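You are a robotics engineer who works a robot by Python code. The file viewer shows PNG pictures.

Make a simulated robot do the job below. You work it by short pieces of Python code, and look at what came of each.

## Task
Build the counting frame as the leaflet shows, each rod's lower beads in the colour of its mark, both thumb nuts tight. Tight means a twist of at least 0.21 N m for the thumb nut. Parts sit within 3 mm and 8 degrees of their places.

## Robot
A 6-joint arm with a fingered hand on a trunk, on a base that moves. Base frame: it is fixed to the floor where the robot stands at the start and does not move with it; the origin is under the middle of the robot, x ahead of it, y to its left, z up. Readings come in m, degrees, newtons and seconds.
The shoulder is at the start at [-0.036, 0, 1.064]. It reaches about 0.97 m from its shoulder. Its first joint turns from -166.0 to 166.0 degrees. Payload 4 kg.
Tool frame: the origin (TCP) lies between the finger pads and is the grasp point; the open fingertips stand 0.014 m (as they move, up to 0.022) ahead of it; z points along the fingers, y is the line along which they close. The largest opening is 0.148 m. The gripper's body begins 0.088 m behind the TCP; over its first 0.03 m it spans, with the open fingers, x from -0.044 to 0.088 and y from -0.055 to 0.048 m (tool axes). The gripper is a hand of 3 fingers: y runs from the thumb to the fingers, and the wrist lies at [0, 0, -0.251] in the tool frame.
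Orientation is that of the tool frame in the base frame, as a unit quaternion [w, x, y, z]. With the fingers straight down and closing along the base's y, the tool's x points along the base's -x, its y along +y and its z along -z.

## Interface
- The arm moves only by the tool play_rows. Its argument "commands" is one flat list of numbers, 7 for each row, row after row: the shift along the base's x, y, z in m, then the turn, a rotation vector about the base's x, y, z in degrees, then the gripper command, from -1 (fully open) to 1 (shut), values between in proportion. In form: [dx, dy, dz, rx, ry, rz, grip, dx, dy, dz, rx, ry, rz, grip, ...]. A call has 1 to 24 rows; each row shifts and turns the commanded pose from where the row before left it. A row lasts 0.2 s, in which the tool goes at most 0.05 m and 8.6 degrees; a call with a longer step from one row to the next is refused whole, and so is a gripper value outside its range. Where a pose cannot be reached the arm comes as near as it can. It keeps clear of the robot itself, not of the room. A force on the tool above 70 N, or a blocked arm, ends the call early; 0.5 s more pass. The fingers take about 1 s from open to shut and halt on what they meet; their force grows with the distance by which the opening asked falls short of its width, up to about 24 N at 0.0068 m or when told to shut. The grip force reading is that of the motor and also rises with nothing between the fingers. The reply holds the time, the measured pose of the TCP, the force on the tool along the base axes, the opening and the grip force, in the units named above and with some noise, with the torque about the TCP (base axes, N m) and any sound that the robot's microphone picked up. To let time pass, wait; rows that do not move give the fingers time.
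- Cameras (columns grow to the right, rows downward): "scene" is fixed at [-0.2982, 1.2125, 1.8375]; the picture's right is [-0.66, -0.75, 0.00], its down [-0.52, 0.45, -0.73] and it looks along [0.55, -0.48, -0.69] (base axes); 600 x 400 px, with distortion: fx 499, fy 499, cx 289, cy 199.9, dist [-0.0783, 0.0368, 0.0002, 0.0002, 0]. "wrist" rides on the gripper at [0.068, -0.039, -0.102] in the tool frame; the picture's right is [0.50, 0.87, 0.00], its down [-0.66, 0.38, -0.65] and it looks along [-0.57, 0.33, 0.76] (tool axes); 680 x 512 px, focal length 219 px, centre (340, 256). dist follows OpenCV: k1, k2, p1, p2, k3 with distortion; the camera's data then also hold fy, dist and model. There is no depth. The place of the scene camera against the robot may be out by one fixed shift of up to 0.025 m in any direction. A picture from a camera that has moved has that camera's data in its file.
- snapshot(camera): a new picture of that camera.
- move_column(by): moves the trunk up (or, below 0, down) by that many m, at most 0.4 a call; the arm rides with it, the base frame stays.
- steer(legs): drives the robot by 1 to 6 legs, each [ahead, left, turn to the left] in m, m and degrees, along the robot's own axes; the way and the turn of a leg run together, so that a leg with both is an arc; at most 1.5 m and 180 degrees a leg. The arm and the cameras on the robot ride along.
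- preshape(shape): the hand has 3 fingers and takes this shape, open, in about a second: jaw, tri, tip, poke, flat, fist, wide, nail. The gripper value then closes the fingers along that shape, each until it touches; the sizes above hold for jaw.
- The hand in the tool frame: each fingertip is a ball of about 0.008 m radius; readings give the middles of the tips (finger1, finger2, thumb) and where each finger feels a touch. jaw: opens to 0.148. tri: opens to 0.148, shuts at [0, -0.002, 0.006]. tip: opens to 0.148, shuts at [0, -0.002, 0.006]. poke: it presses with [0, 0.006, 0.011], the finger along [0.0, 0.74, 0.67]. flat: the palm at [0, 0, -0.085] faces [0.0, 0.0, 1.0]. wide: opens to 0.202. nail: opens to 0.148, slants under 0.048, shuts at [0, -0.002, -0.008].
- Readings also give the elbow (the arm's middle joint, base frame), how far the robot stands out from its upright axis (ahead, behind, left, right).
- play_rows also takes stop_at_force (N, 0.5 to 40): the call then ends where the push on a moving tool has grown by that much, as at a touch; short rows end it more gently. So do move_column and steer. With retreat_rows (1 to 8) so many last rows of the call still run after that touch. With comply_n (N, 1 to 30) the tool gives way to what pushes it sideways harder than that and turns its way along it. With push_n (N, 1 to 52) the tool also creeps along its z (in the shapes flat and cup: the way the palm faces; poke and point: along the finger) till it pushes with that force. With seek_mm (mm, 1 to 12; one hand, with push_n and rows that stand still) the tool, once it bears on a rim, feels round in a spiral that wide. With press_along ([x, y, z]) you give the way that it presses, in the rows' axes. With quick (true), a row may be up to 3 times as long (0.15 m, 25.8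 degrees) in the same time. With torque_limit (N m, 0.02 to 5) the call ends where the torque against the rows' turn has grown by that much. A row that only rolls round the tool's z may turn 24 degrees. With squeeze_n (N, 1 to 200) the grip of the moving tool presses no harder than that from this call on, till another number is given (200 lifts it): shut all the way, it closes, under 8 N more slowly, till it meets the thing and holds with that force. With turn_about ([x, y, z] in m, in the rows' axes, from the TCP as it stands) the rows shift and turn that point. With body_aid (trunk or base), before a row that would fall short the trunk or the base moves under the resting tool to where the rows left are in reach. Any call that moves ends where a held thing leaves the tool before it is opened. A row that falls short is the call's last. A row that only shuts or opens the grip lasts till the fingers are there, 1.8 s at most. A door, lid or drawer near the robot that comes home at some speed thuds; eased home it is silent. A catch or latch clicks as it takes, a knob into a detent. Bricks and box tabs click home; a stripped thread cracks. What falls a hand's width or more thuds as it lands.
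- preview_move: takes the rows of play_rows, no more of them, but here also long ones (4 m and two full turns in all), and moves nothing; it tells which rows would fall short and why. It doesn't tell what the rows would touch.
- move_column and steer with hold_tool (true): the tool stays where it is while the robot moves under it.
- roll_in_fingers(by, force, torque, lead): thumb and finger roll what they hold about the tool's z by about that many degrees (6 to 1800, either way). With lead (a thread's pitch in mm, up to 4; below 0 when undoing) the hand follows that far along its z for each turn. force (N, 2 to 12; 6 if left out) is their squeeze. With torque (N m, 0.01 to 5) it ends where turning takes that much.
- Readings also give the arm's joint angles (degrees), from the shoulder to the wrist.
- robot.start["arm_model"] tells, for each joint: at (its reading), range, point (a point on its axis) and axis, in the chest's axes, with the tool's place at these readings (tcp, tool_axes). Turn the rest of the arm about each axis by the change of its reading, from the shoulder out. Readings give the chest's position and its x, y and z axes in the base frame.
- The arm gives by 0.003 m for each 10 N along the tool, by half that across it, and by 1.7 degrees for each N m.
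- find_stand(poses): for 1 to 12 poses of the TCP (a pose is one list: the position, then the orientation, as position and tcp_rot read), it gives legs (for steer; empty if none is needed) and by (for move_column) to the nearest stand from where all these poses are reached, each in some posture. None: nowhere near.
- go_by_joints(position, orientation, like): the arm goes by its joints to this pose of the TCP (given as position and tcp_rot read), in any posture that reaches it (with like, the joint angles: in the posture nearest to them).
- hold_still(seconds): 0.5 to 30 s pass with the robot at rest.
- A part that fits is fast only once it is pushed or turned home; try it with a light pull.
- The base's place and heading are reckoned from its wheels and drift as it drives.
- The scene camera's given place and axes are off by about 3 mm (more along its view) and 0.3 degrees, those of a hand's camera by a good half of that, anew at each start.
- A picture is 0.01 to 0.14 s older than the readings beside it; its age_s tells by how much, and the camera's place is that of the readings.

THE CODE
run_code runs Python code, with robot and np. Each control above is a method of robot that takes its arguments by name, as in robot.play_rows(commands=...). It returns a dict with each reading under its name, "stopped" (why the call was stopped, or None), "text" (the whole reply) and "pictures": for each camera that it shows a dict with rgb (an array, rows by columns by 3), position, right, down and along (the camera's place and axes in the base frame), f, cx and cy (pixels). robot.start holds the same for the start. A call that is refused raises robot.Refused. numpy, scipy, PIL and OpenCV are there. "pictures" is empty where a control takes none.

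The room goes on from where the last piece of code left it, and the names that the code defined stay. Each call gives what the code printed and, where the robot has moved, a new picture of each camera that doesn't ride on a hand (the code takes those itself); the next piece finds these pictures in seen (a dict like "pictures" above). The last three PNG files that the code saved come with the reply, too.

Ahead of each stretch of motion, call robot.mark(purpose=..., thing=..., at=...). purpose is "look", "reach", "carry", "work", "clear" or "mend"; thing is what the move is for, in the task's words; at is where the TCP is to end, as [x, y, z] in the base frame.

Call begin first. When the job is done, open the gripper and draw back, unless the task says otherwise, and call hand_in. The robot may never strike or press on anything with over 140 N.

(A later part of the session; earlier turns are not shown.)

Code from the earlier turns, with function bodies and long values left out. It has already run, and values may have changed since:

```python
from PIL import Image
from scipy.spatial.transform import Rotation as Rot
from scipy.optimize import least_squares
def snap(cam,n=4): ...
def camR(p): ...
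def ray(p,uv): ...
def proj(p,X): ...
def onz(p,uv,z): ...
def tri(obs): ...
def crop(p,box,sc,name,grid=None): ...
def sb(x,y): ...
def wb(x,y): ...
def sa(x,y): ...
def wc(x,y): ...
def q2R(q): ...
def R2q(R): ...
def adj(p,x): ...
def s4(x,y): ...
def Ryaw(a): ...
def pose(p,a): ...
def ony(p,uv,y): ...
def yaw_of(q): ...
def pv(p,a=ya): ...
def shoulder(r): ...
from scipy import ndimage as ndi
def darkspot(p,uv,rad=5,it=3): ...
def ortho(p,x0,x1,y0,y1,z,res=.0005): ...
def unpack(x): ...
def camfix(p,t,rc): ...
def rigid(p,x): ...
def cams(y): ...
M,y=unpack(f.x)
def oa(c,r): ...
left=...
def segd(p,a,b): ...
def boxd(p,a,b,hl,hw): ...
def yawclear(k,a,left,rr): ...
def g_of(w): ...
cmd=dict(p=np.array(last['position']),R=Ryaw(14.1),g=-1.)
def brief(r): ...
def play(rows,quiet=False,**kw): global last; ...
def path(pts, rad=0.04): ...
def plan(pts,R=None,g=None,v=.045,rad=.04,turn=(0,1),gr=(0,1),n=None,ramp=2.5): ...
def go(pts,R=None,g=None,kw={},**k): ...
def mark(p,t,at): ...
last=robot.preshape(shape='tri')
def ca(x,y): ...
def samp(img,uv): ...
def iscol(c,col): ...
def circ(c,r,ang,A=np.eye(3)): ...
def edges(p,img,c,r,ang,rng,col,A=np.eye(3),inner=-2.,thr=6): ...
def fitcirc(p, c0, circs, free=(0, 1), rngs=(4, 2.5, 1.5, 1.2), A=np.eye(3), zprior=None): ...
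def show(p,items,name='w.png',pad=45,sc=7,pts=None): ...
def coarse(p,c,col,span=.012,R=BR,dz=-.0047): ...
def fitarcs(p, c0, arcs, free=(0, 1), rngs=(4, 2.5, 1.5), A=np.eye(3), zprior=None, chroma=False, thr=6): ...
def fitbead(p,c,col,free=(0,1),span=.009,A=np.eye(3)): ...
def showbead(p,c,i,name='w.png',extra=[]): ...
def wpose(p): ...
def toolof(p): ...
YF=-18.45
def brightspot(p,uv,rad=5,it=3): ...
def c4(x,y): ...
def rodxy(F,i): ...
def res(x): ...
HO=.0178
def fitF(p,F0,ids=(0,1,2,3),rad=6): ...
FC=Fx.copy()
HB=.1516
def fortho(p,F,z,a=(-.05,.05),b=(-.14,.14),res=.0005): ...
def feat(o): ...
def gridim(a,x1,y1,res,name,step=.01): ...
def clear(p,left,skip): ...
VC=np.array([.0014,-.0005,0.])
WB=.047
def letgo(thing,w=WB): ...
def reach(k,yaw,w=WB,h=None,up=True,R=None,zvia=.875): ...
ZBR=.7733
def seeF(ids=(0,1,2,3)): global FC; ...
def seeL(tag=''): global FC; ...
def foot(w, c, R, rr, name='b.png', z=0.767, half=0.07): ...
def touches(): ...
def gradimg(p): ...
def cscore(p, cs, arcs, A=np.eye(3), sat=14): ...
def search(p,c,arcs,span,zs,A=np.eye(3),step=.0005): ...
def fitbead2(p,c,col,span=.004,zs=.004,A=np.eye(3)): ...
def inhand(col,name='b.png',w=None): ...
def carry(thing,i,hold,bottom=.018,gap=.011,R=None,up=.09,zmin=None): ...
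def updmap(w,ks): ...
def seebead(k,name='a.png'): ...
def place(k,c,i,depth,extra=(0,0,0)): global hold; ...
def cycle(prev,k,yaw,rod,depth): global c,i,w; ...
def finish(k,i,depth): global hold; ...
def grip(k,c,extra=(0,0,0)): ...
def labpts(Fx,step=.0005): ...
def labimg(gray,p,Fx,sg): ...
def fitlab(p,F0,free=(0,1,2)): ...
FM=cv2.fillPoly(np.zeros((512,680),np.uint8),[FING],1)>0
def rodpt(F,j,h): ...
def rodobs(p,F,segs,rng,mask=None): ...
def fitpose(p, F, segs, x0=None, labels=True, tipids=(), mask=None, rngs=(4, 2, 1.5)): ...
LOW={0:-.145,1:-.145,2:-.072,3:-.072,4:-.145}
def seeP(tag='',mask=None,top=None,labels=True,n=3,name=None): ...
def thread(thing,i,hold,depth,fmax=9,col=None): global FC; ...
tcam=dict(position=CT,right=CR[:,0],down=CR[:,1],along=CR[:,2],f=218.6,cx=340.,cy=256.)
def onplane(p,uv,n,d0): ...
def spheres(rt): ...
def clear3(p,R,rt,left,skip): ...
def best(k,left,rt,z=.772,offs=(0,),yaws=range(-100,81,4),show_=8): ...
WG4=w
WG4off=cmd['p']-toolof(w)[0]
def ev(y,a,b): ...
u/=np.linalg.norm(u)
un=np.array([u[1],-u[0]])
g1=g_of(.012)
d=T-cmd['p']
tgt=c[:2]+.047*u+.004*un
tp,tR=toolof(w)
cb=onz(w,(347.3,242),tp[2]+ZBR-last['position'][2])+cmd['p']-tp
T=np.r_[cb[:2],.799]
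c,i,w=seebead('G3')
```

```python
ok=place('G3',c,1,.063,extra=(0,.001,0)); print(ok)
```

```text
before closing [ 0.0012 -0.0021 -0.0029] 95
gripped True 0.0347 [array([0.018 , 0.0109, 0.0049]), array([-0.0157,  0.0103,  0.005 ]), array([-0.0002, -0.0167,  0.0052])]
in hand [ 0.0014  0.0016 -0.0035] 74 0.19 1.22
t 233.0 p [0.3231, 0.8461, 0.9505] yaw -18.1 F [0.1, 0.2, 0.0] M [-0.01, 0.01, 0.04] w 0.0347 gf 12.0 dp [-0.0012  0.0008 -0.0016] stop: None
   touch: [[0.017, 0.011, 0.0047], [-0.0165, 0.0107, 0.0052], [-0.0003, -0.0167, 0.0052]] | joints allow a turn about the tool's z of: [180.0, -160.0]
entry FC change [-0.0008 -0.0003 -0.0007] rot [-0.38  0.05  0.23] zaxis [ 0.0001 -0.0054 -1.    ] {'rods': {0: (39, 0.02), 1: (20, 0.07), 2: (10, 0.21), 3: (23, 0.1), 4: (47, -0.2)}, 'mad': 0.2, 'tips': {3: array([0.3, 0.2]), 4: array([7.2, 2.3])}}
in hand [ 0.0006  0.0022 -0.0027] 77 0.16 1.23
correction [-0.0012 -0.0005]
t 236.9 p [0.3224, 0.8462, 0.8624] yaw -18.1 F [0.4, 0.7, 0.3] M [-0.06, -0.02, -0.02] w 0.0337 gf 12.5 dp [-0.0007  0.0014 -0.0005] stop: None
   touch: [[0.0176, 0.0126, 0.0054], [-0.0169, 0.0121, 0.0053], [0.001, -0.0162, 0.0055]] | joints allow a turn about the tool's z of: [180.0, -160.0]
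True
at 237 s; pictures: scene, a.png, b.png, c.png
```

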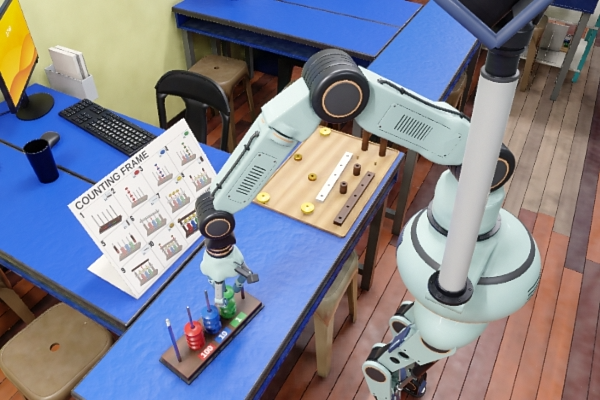

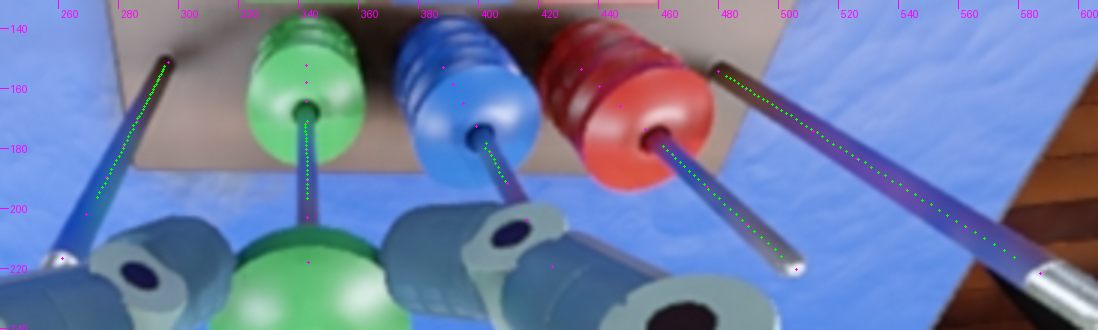

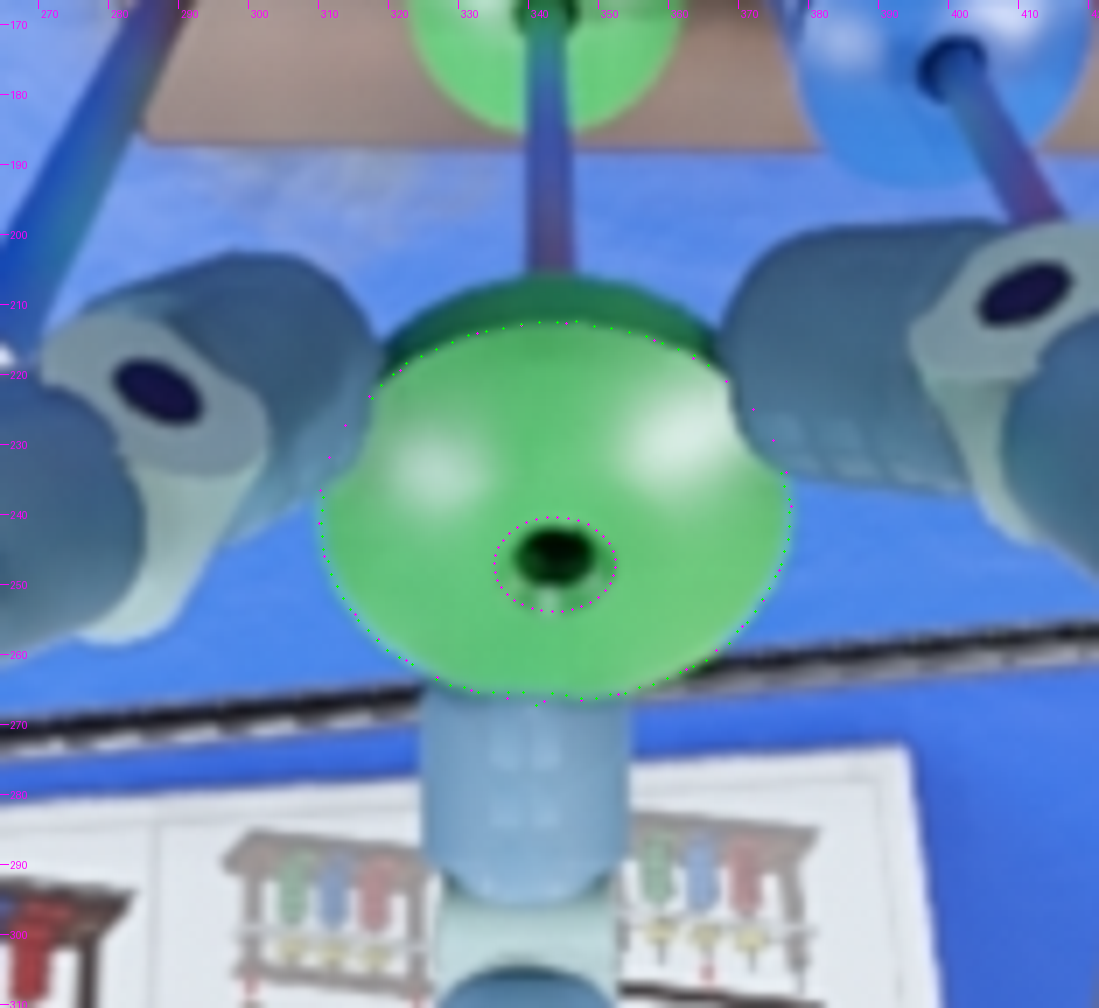

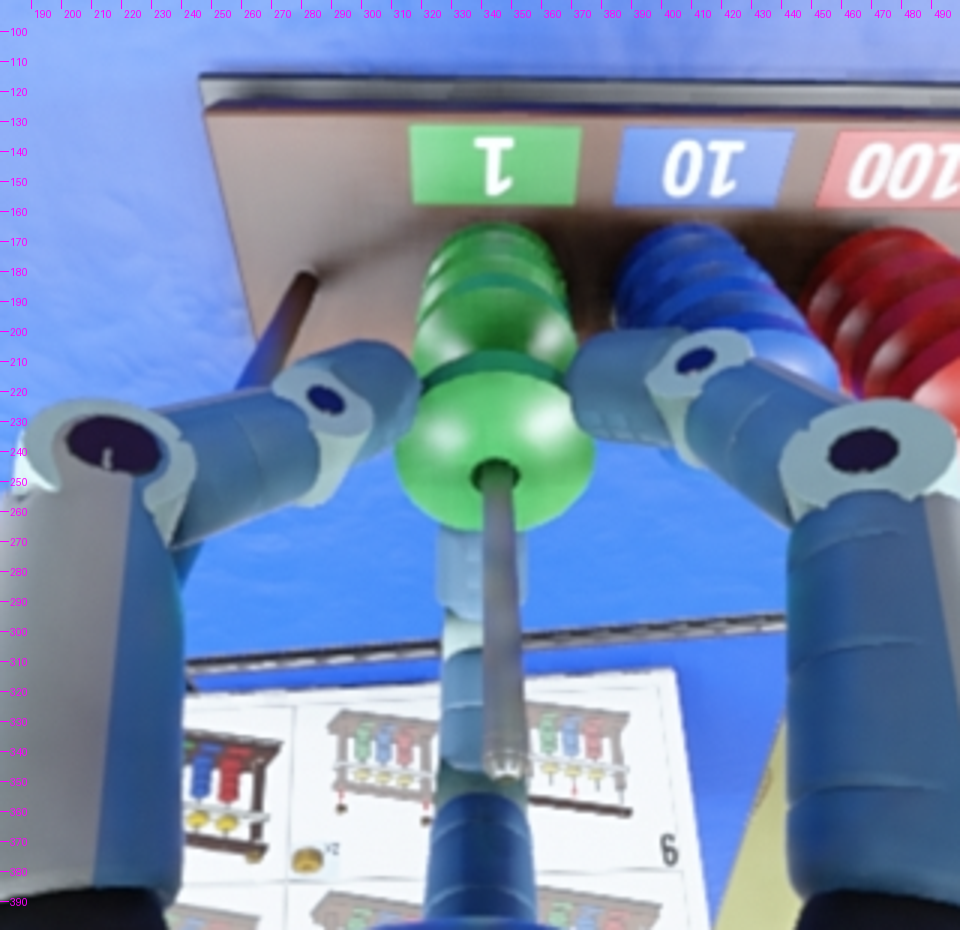

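```python
LOW[1]=-.072
def h2(x,y): return np.array([x/2-.5,y/2-.5])
def fitc(p,uvs,z):
    X=np.array([onz(p,uv,z)[:2] for uv in uvs]); f=least_squares(lambda x:np.linalg.norm(X-x[:2],axis=1)-x[2],np.r_[X.mean(0),.01]); return f.x,np.abs(f.fun).max()
zt_=.7557-WG4off[2]-.0022+0*0
tpG=toolof(WG4)[0]; cG,_=fitbead2(WG4,np.array([.4781,.15,.7706])-WG4off,'G'); ztray=cG[2]-.018; print('tray',ztray)
bot=[h2(*v) for v in[(450,201),(475,208),(495,225),(508,252),(505,275)]]
top_out=[h2(*v) for v in[(165,293),(230,310),(290,355),(320,410),(300,450),(240,452),(165,412),(122,355),(120,320)]]
cham=[h2(*v) for v in[(190,347),(235,355),(270,385),(275,412),(250,422),(200,405),(171,367)]]
hole=[h2(*v) for v in[(205,353),(240,363),(268,395),(260,412),(225,408),(192,375)]]
print(fitc(WG4,bot,ztray))
for L_ in(.084,.086,.088,.09,.092): print(L_,fitc(WG4,top_out,ztray+L_),fitc(WG4,cham,ztray+L_)[0],fitc(WG4,hole,ztray+L_-.001)[0])
crop(WG4,(45,85,270,240),6,'a.png',10)
w=snap('wrist',4); Image.fromarray(w['rgb']).resize((1360,1024),Image.BICUBIC).save('w.png')
```

```text
tray 0.7553851595705751
(array([0.4996, 0.0681, 0.0116]), np.float64(0.000218981720351355))
0.084 (array([0.5073, 0.0673, 0.013 ]), np.float64(0.000495014096038993)) [0.5075 0.0673 0.0066] [0.5078 0.0674 0.0051]
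0.086 (array([0.5049, 0.0677, 0.0126]), np.float64(0.0004793527670750343)) [0.5051 0.0677 0.0064] [0.5055 0.0678 0.0049]
0.088 (array([0.5026, 0.0681, 0.0122]), np.float64(0.00046369143818250115)) [0.5028 0.0682 0.0061] [0.5032 0.0682 0.0047]
0.09 (array([0.5003, 0.0685, 0.0118]), np.float64(0.0004480301093090465)) [0.5005 0.0686 0.0059] [0.5009 0.0686 0.0046]
0.092 (array([0.4979, 0.0689, 0.0114]), np.float64(0.000432368780355262)) [0.4981 0.069  0.0057] [0.4986 0.069  0.0044]
at 237 s; pictures: a.png, w.png
```

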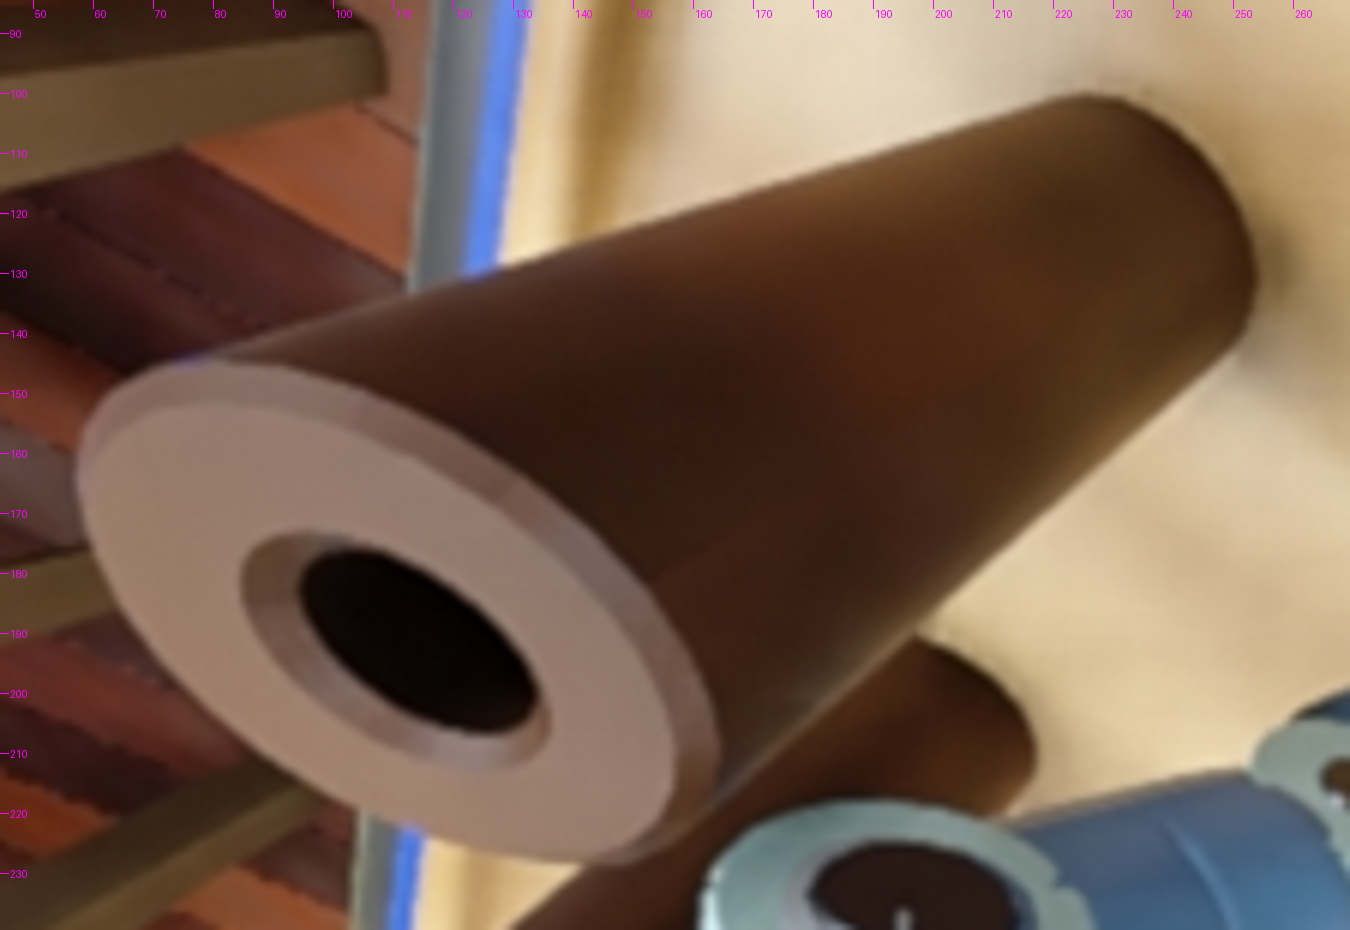

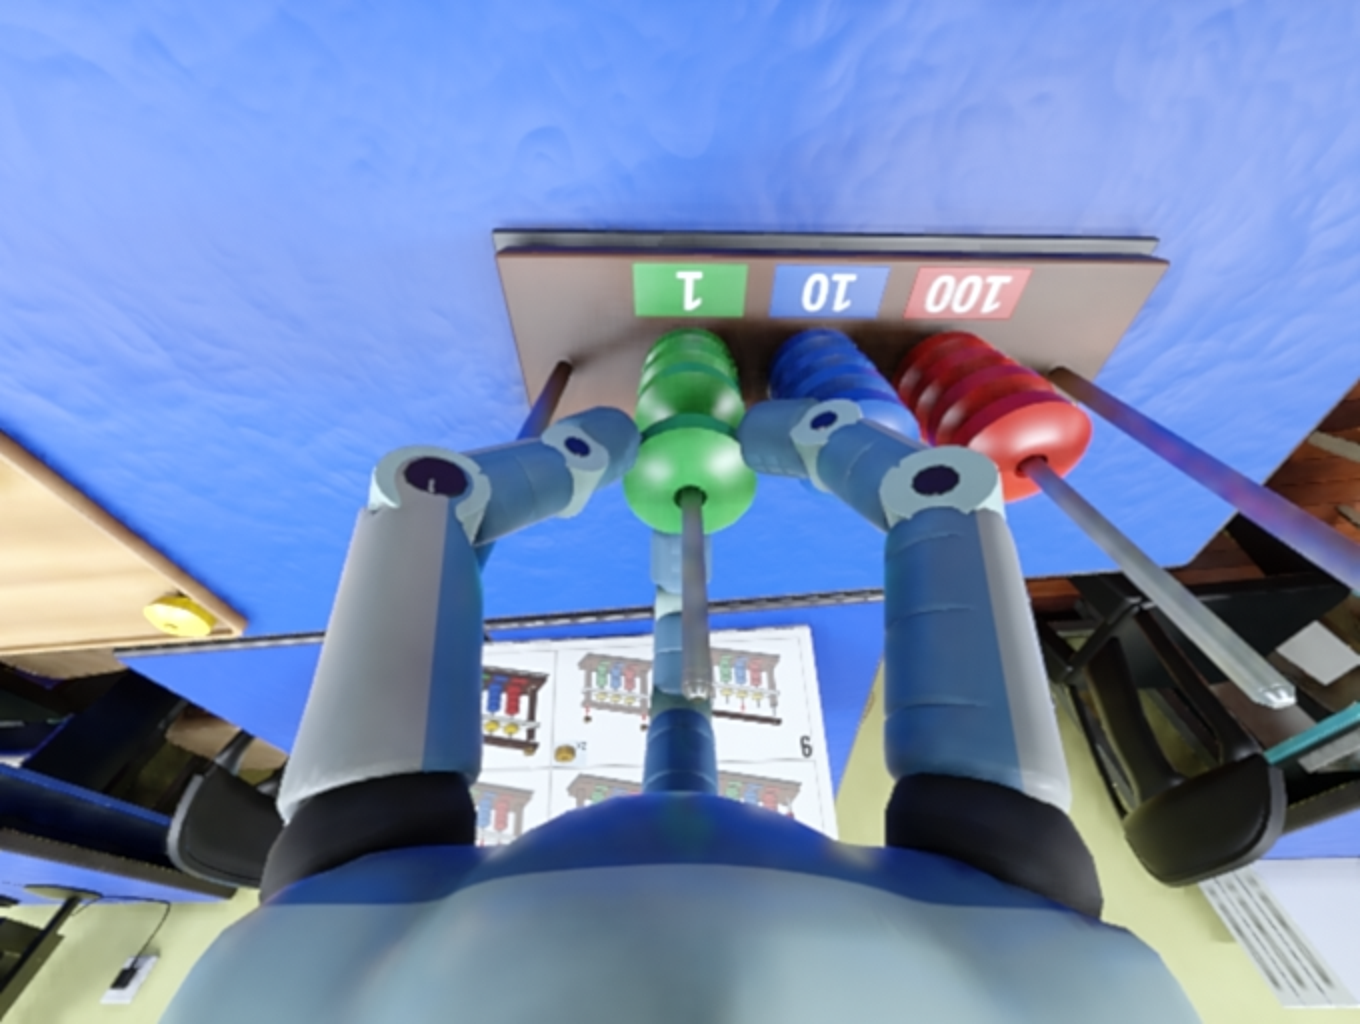

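```python
def modelfit(p,model,x0,prior,rngs=(3,2,1.3),thr=8,mask=None):
    # model(x) -> points, tangent steps, weights; prior(x) -> residuals
    img=p['rgb'].astype(float); x=np.array(x0,float)
    for rng in rngs:
        X,Tn,wt=model(x); uv=proj(p,X); t=proj(p,X+Tn*1e-4)-uv; n=np.c_[t[:,1],-t[:,0]]; n/=np.linalg.norm(n,axis=1,keepdims=True)+1e-12
        s=np.arange(-rng-1,rng+1.01,.25); pr=samp(img,uv[:,None]+s[None,:,None]*n[:,None]); gm=ndi.gaussian_filter1d(np.linalg.norm(pr[:,4:]-pr[:,:-4],axis=2),1.2,axis=1); ss=s[2:-2]
        i=np.clip((gm*np.exp(-.5*(ss/rng)**2)).argmax(1),1,len(ss)-2); a=np.arange(len(i))
        for _ in range(5): i=np.clip(i+(gm[a,i+1]>gm[a,i])*1-(gm[a,i-1]>gm[a,i])*1,1,len(ss)-2)
        d=gm[a,i-1]-2*gm[a,i]+gm[a,i+1]; o=ss[i]+.25*np.clip(.5*(gm[a,i-1]-gm[a,i+1])/np.minimum(d,-1e-6),-1,1); e=uv+o[:,None]*n
        ok=(gm[a,i]>thr)&(np.abs(o)<rng)&(e[:,0]>2)&(e[:,0]<677)&(e[:,1]>2)&(e[:,1]<509)
        if mask is not None: q=np.clip(e.round().astype(int),0,[679,511]); ok&=~mask[q[:,1],q[:,0]]
        rs=lambda y:np.r_[(((proj(p,model(y-1)[0])-e)*n).sum(1)*wt)[ok],prior(y-1)]
        f=least_squares(rs,x+1,loss='cauchy',f_scale=max(.3,rng/5),x_scale=.001,diff_step=1e-6); x=f.x-1
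    r=((proj(p,model(x)[0])-e)*n).sum(1)
    return x,dict(n=int((np.abs(r[ok])<.6).sum()),N=len(X),med=round(float(np.median(np.abs(r[ok]))),2),e=e[ok],r=r,ok=ok)
def arc(c,r,ang,A): return circ(c,r,ang,A),np.c_[-np.sin(ang),np.cos(ang),0*ang]@A.T
def sleevemodel(p,L_):
    def m(x):
        c=x[:3]; A=Rot.from_rotvec([x[3],x[4],0]).as_matrix(); az=A[:,2]; v=A.T@(p['position']-c); a0=np.arctan2(v[1],v[0]); da=np.arccos(.012/np.hypot(v[0],v[1]))
        full=np.linspace(0,2*np.pi,30,endpoint=False); hs=np.linspace(.012,L_-.003,max(6,int(L_/.003)))
        parts=[arc(c,.0111,a0+np.pi+np.linspace(-1.1,1.1,18),A),arc(c-az*.001,.012,a0+np.linspace(-1.5,1.5,22),A),arc(c,.006,full,A),arc(c-az*(L_-.001),.012,a0+np.linspace(-1.2,1.2,24),A)]
        for sg in(-1,1): parts.append((circ(c,.012,np.array([a0+sg*da]),A)-hs[:,None]*az,np.tile(az,(len(hs),1))))
        X=np.vstack([q[0] for q in parts]); return X,np.vstack([q[1] for q in parts]),np.ones(len(X))
    return m
def fitsleeve(p,c,L_,span=.008,zs=.003,name='a.png',tilt=.02,zsig=.002):
    c0=np.array(c,float); c,s=search(p,c0,[(.0115,-.0005,48,1),(.006,0,24,.7),(.0045,-.0015,20,.7)],span,zs)
    m=sleevemodel(p,L_); x,inf=modelfit(p,m,np.r_[c,0,0],lambda y:np.r_[y[3:]/tilt,(y[2]-c0[2])/zsig]*.3,rngs=(3,2,1.5,1.2))
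    az=Rot.from_rotvec([x[3],x[4],0]).apply([0,0,1]); show(p,[m(x)[0]],name,pad=25,pts=inf['e'])
    return x[:3],x[:3]-az*L_,inf
M['L2'][:2]=np.array([.5001,.0683])+WG4off[:2]; print(M['L2'],WG4off)
for k in('L1','L2'): print(k,[(y,clear3(np.r_[M[k][:2],.842],Ryaw(y),.026,left,k)) for y in(-50,-35,-18,0,20)])
letgo('green bead')
WS=.036
reach('L2',-30,w=WS,h=.872,zvia=.93)
def seesleeve(k,L_):
    w=snap('wrist',3); tp,tR=toolof(w); off=cmd['p']-tp; z0=tp[2]+.7555+L_-last['position'][2]
    c,b,inf=fitsleeve(w,np.r_[(M[k]-off)[:2],z0],L_); print(k,'top',c+off,'bottom',b+off,'map',M[k][:2],inf['n'],inf['N'],inf['med'],'dz',c[2]-z0,'tips r',[round(float(np.hypot(*t[:2])),4) for t in last['fingertips']]); return c+off,b+off,w
c,b,w=seesleeve('L2',.09)
```

```text
[0.5015 0.0688 0.8421] [ 0.0014  0.0005 -0.0028]
L1 [(-50, (np.float64(16.0), 'L2')), (-35, (np.float64(23.2), 'L2')), (-18, (np.float64(32.5), 'L2')), (0, (np.float64(26.5), 'L2')), (20, (np.float64(13.3), 'L2'))]
L2 [(-50, (np.float64(19.8), 'L1')), (-35, (np.float64(10.4), 'L1')), (-18, (np.float64(4.5), 'L1')), (0, (np.float64(6.6), 'L1')), (20, (np.float64(17.6), 'L1'))]
t 242.9 p [0.4994, 0.0684, 0.8706] yaw -29.7 F [-0.3, 0.6, 0.7] M [-0.01, 0.03, 0.0] w 0.0366 gf 0.1 dp [-0.0021 -0.0004 -0.0014] stop: None
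   joints allow a turn about the tool's z of: [270.0, -70.0]
L2 top [0.503  0.0693 0.8449] bottom [0.5025 0.0691 0.7549] map [0.5015 0.0688] 119 154 0.17 dz -0.0020298974274470805 tips r [0.0267, 0.0264, 0.0257]
at 243 s; pictures: scene, a.png
```

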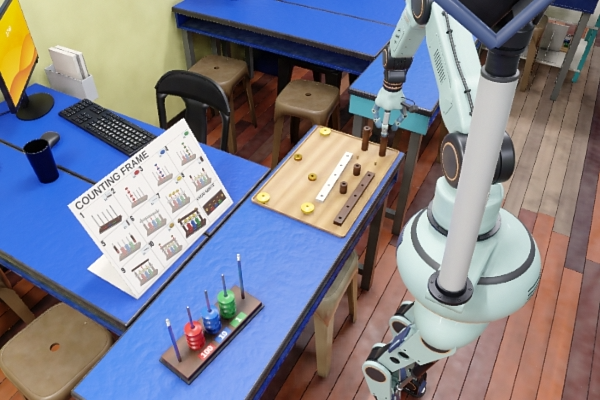

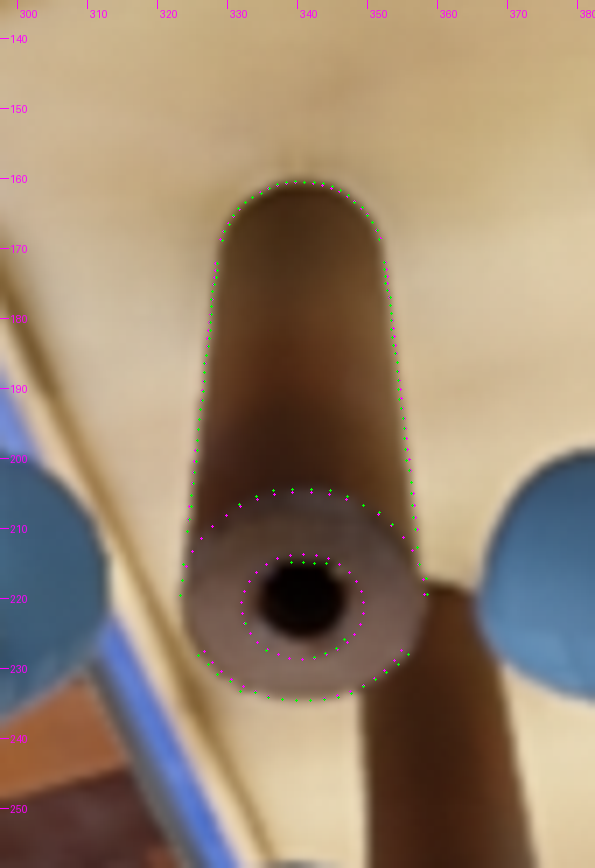

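```python
def sleeveinhand(L_,guess,name='b.png',w=None,span=.003):
    w=w or snap('wrist',3); tp,tR=toolof(w); c,b,inf=fitsleeve(w,tp+tR@guess,L_,span,.002,name,tilt=.05)
    h,hb=tR.T@(c-tp),tR.T@(b-tp); print('sleeve in hand top',h,'bottom',hb,inf['n'],inf['N'],inf['med']); return h,hb,w
def gripsleeve(k,c,b,L_,dz=.0043):
    T=np.r_[(.7*c+.3*b)[:2],c[2]-dz]-cmd['R']@VC*.5; p_=cmd['p']
    go([np.r_[T[:2],p_[2]-.008],T],v=.012,rad=.005,ramp=1.5,kw=dict(stop_at_force=3,quiet=True))
    if last['stopped']: brief(last); return False
    h,hb,w=sleeveinhand(L_,VC*.5+[0,0,-dz],span=.004); e=cmd['R']@(h-VC*.5); e[2]=0
    rows=[[0,0,0,0,0,0,1]]
    if np.linalg.norm(e)>.0012: rows=[np.r_[e*.8,0,0,0,cmd['g']]]+rows
    play(rows,squeeze_n=7,quiet=True); t=touches(); print('gripped',last['width'],t)
    ok=.017<last['width']<.026 and len(t)==3
    if ok: left.discard(k)
    return ok
def carry2(thing,i,hb,gap=.010,R=None,up=.06,sq=14):
    # hb: the part's lowest point on its axis, in the tool frame
    R=Ryaw(YF) if R is None else R; top=FC[2]+(HO if i in(0,4) else 0)
    T=np.r_[rodxy(FC,i)-(R@hb)[:2],top+max(hb[2],.004)+gap]; p_=cmd['p']; mark('carry',thing,T)
    d=T-p_; d[2]=0; L_=np.linalg.norm(d); u_=d/L_; zc=max(FC[2]+HO+max(hb[2],.015)+.028,T[2]+.02)
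    via=np.r_[(T-u_*min(.24+(.2 if i==4 else 0),L_*.6))[:2],zc]
    go([p_+[0,0,up],via,np.r_[T[:2],zc+.002],T],R,rad=.05,v=.045,turn=(.1,.88),ramp=3,kw=dict(quiet=True,squeeze_n=sq)); brief(last)
if gripsleeve('L2',c,b,.09):
    h,hb,w=sleeveinhand(.09,VC*.5+[0,0,-.0043])
    carry2('long sleeve',0,hb,up=.10)
    h,hb,w=sleeveinhand(.09,h); Image.fromarray(w['rgb']).resize((1360,1024),Image.BICUBIC).save('w.png')
```

```text
sleeve in hand top [ 0.0013 -0.0004 -0.0049] bottom [ 0.0016 -0.0007  0.0851] 125 154 0.22
gripped 0.0204 [array([0.0111, 0.0059, 0.0053]), array([-0.0096,  0.0074,  0.0071]), array([-0.0001, -0.0105,  0.0045])]
sleeve in hand top [ 0.0007  0.0004 -0.0055] bottom [ 0.0023 -0.0004  0.0844] 112 154 0.16
t 251.0 p [0.3353, 0.793, 1.0362] yaw -18.3 F [0.6, -0.2, -0.1] M [0.01, 0.0, -0.01] w 0.0201 gf 14.1 dp [-0.      0.0004 -0.0019] stop: None
   touch: [[0.0108, 0.0074, 0.0046], [-0.0096, 0.0064, 0.0048], [-0.0001, -0.0099, 0.0056]] | joints allow a turn about the tool's z of: [180.0, -160.0]
sleeve in hand top [ 0.0003  0.0017 -0.0057] bottom [ 0.0009 -0.001   0.0843] 111 154 0.21
at 251 s; pictures: scene, b.png, w.png
```

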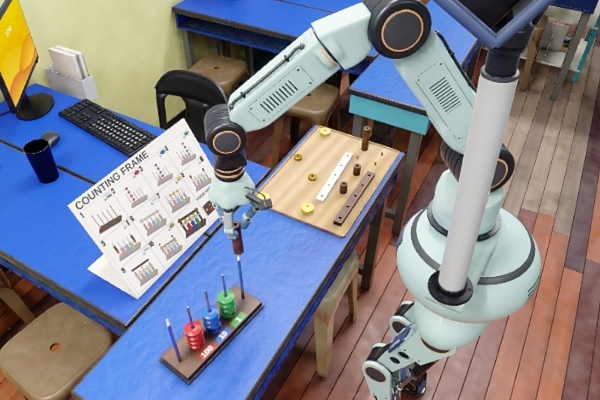

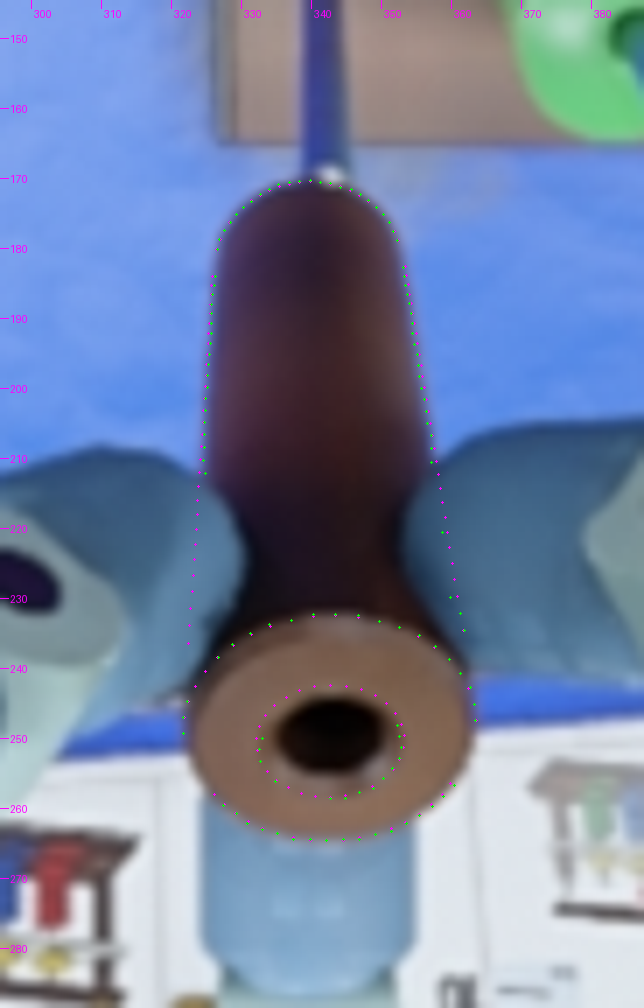

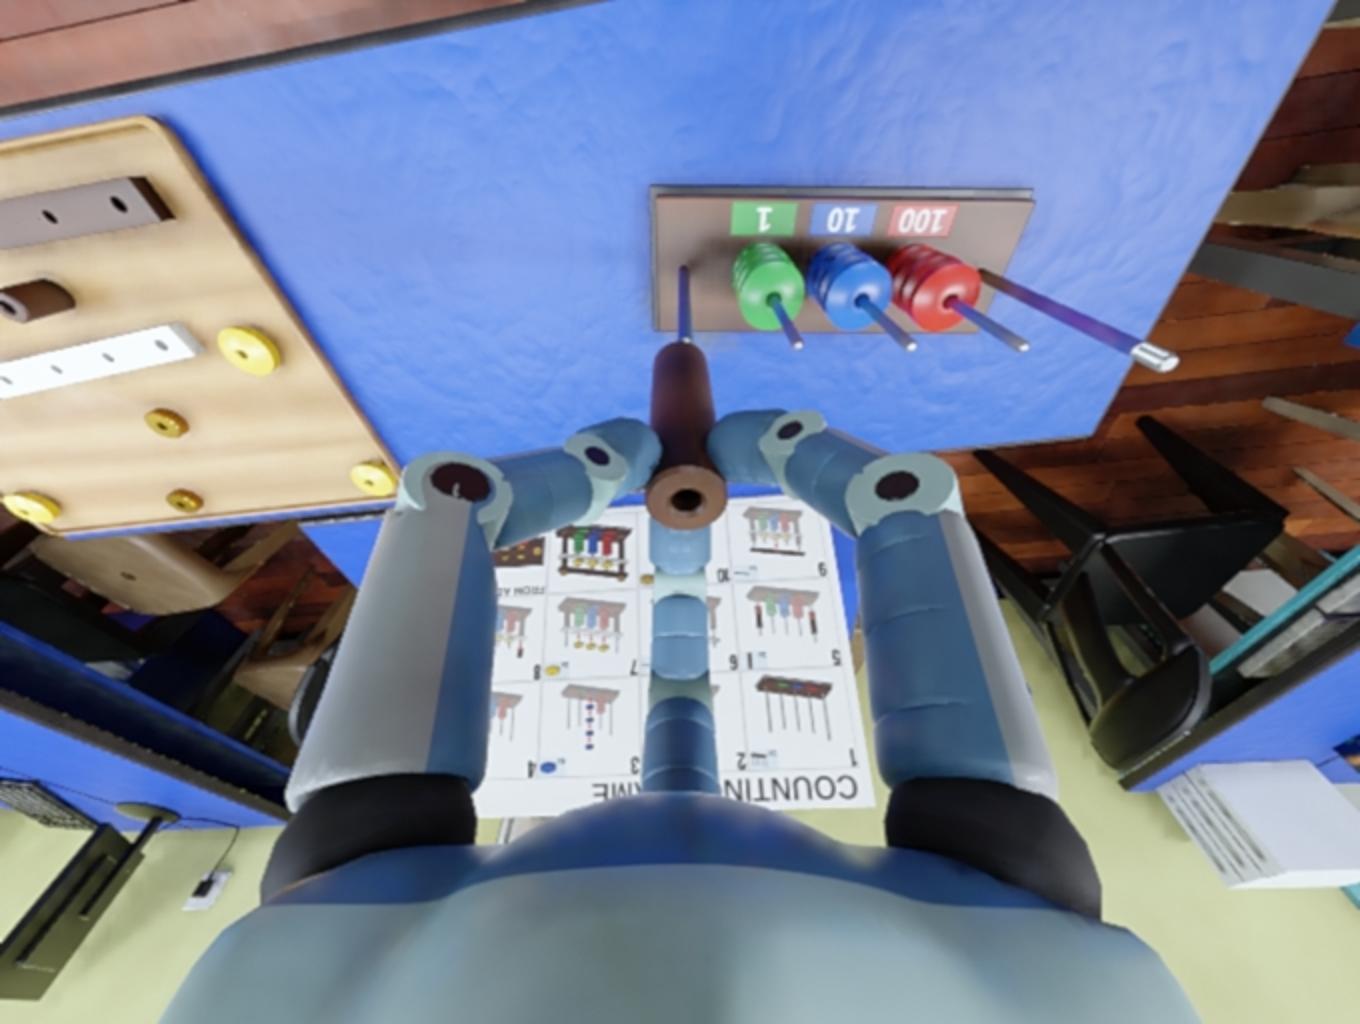

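```python
def threadsleeve(thing,i,h,L_,zend,fmax=8,vtop=166):
    global FC
    mk=FM.copy(); mk[vtop:,318:366]=True
    Fn,inf,q=seeP('entry',mask=mk,name='a.png')
    if not(inf['mad']<.3 and np.linalg.norm(Fn[:3]-FC[:3])<.008): print('doubt'); return False
    FC=Fn; h,hb,_=sleeveinhand(L_,h,w=q); tR=toolof(q)[1]
    A_=np.r_[rodxy(FC,i)-(tR@hb)[:2],cmd['p'][2]-.004]; Bxy=rodxy(FC,i)-(tR@h)[:2]
    z1=FC[2]+HO+hb[2]-.012; zE=zend+hb[2]; print('corr',A_[:2]-cmd['p'][:2],'then',Bxy-A_[:2],'z',cmd['p'][2],z1,zE)
    z2=max(z1-.035,zE+.002); pts=[A_,np.r_[A_[:2],(A_[2]+z1)/2],np.r_[A_[:2],z1],np.r_[(A_[:2]+Bxy)/2,(z1+z2)/2],np.r_[Bxy,z2]]
    n_=int(np.ceil((z2-zE)/.02)); pts+=[np.r_[Bxy,z2+(zE-z2)*(k+1)/n_] for k in range(n_)]
    mark('work',thing,pts[-1]); D=np.diff(np.vstack([cmd['p']]+pts),axis=0)
    play(np.c_[D,np.zeros((len(D),3)),np.full(len(D),cmd['g'])],stop_at_force=fmax,quiet=True)
    if last['stopped']:
        z=last['position'][2]+.001; Pz=np.array(pts)[::-1]; cmd['p']=np.r_[np.interp(z,Pz[:,2],Pz[:,0]),np.interp(z,Pz[:,2],Pz[:,1]),z]
    brief(last); w=snap('wrist',2); crop(w,(180,90,500,420),3,'c.png',10); return not last['stopped']
ok=threadsleeve('long sleeve',0,h,.09,FC[2]-HB+.009); print(ok)
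```

```text
entry FC change [-0.0004 -0.0004 -0.0001] rot [-0.6   0.05  0.26] zaxis [ 0.0016 -0.0077 -1.    ] {'rods': {0: (44, 0.1), 1: (23, 0.09), 2: (23, 0.1), 3: (23, -0.0), 4: (47, -0.1)}, 'mad': 0.1, 'tips': {1: array([-0.5, -0.8]), 2: array([-0.5, -0.6]), 3: array([0.1, 0. ]), 4: array([-0.2, -0.1])}}
sleeve in hand top [ 0.0003  0.0017 -0.0057] bottom [ 0.0009 -0.001   0.0842] 110 154 0.21
corr [-0.0017  0.0013] then [-0.0012 -0.003 ] z 1.0381337332750769 1.015756912755074 0.8674980447604782
t 258.2 p [0.3323, 0.791, 0.867] yaw -18.2 F [3.5, 3.0, 1.6] M [0.03, -0.02, 0.01] w 0.0198 gf 13.8 dp [-0.0001  0.0002 -0.0005] stop: None
   touch: [[0.0099, 0.0081, 0.0051], [-0.0099, 0.0075, 0.0062], [0.0001, -0.0078, 0.0039]] | joints allow a turn about the tool's z of: [180.0, -160.0]
True
at 258 s; pictures: scene, a.png, b.png, c.png
```

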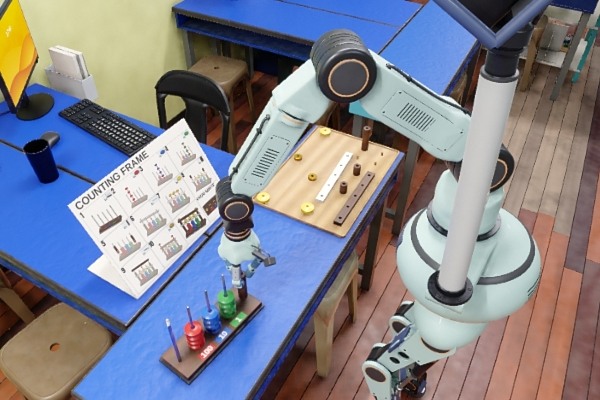

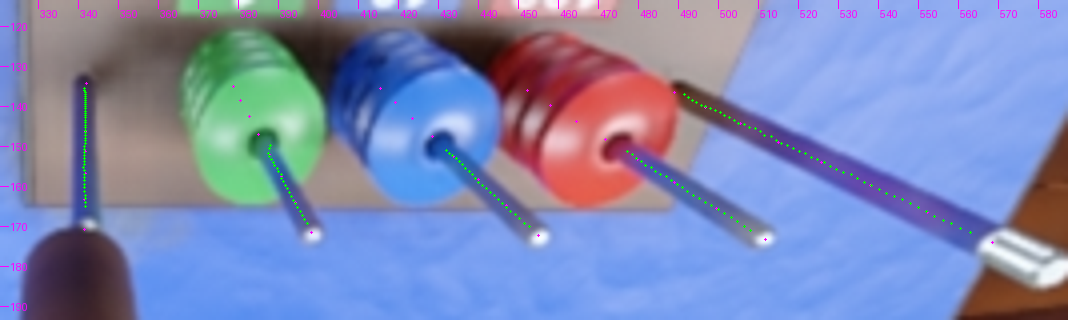

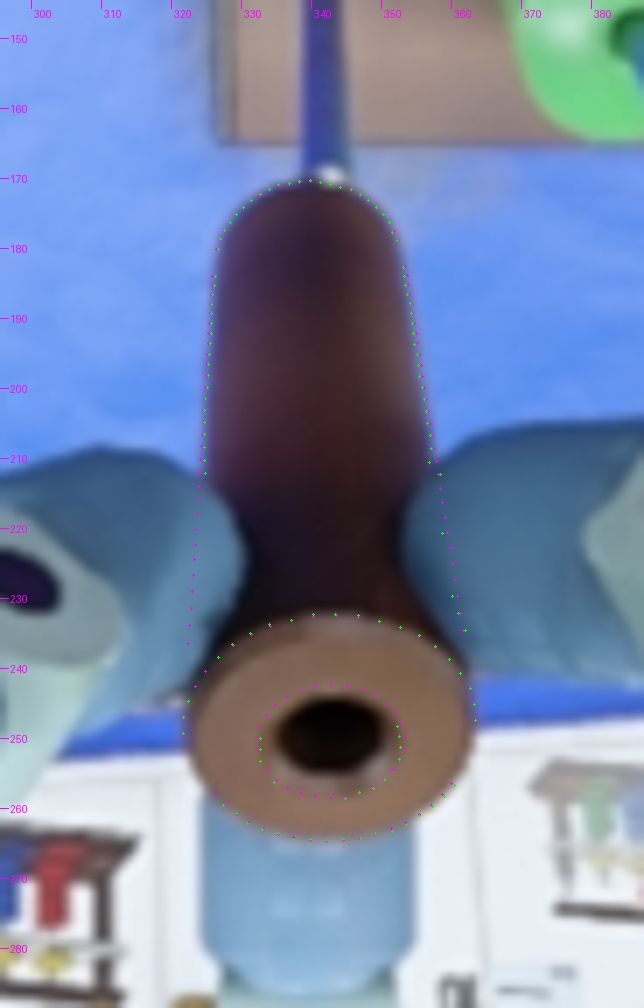

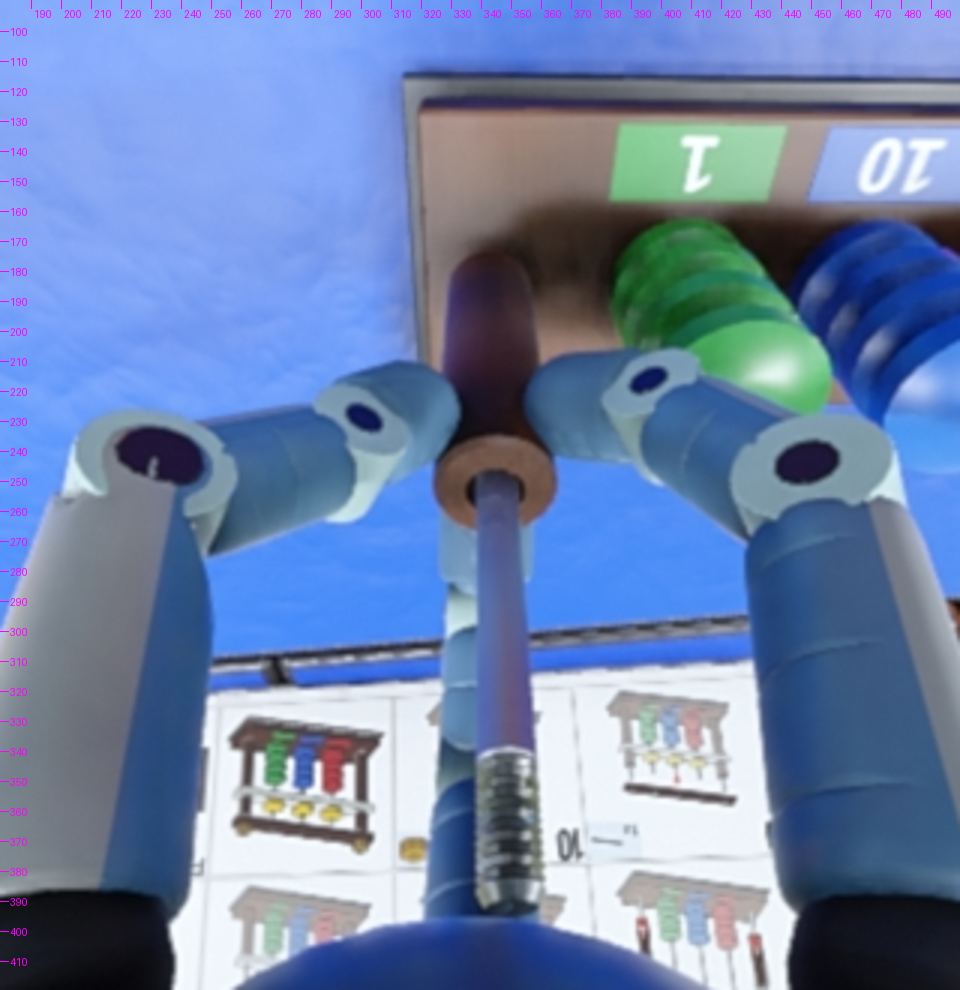

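```python
wth=snap('wrist',5); crop(wth,(325,325,375,400),14,'c.png',5)
print([proj(tcam,[0.001,.003,z])[0].round(1) for z in np.arange(-.058,-.08,-.002)])
letgo('long sleeve',WS); LOW[0]=-.055
M['L1'][:2]+=[.002,.002]
reach('L1',-25,w=WS,h=.872,zvia=.93)
c,b,w=seesleeve('L1',.09)
if np.linalg.norm(c[:2]-M['L1'][:2])<.006 and np.linalg.norm(c[:2]-b[:2])<.003 and gripsleeve('L1',c,b,.09):
    h,hb,w=sleeveinhand(.09,VC*.5+[0,0,-.0043])
    T=np.r_[rodxy(FC,4),FC[2]+HO+hb[2]+.03]; print(pv(T,YF))
```

```text
[array([347.7, 336.1]), array([347.8, 341. ]), array([348. , 346.1]), array([348.1, 351.3]), array([348.3, 356.8]), array([348.4, 362.4]), array([348.6, 368.3]), array([348.7, 374.5]), array([348.9, 380.9]), array([349.1, 387.5]), array([349.3, 394.5])]
t 265.1 p [0.5623, 0.0905, 0.8713] yaw -24.8 F [0.1, 0.3, 0.4] M [0.01, 0.01, -0.02] w 0.037 gf 0.1 dp [-0.0025  0.0014 -0.0007] stop: None
   joints allow a turn about the tool's z of: [270.0, -70.0]
L1 top [0.5657 0.0904 0.8419] bottom [0.5642 0.0903 0.7519] map [0.5648 0.0891] 119 154 0.11 dz -0.004298972911660925 tips r [0.0257, 0.026, 0.0259]
sleeve in hand top [ 0.0013 -0.0001 -0.007 ] bottom [ 0.002 -0.001  0.083] 132 154 0.19
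gripped 0.0212 [array([0.0099, 0.0059, 0.0054]), array([-0.01  ,  0.0044,  0.0057]), array([ 0.0003, -0.0115,  0.0049])]
sleeve in hand top [ 0.     -0.0001 -0.0084] bottom [ 0.0024 -0.0005  0.0816] 117 154 0.17
every row is in reach
at 268 s; pictures: scene, c.png, a.png, b.png
```

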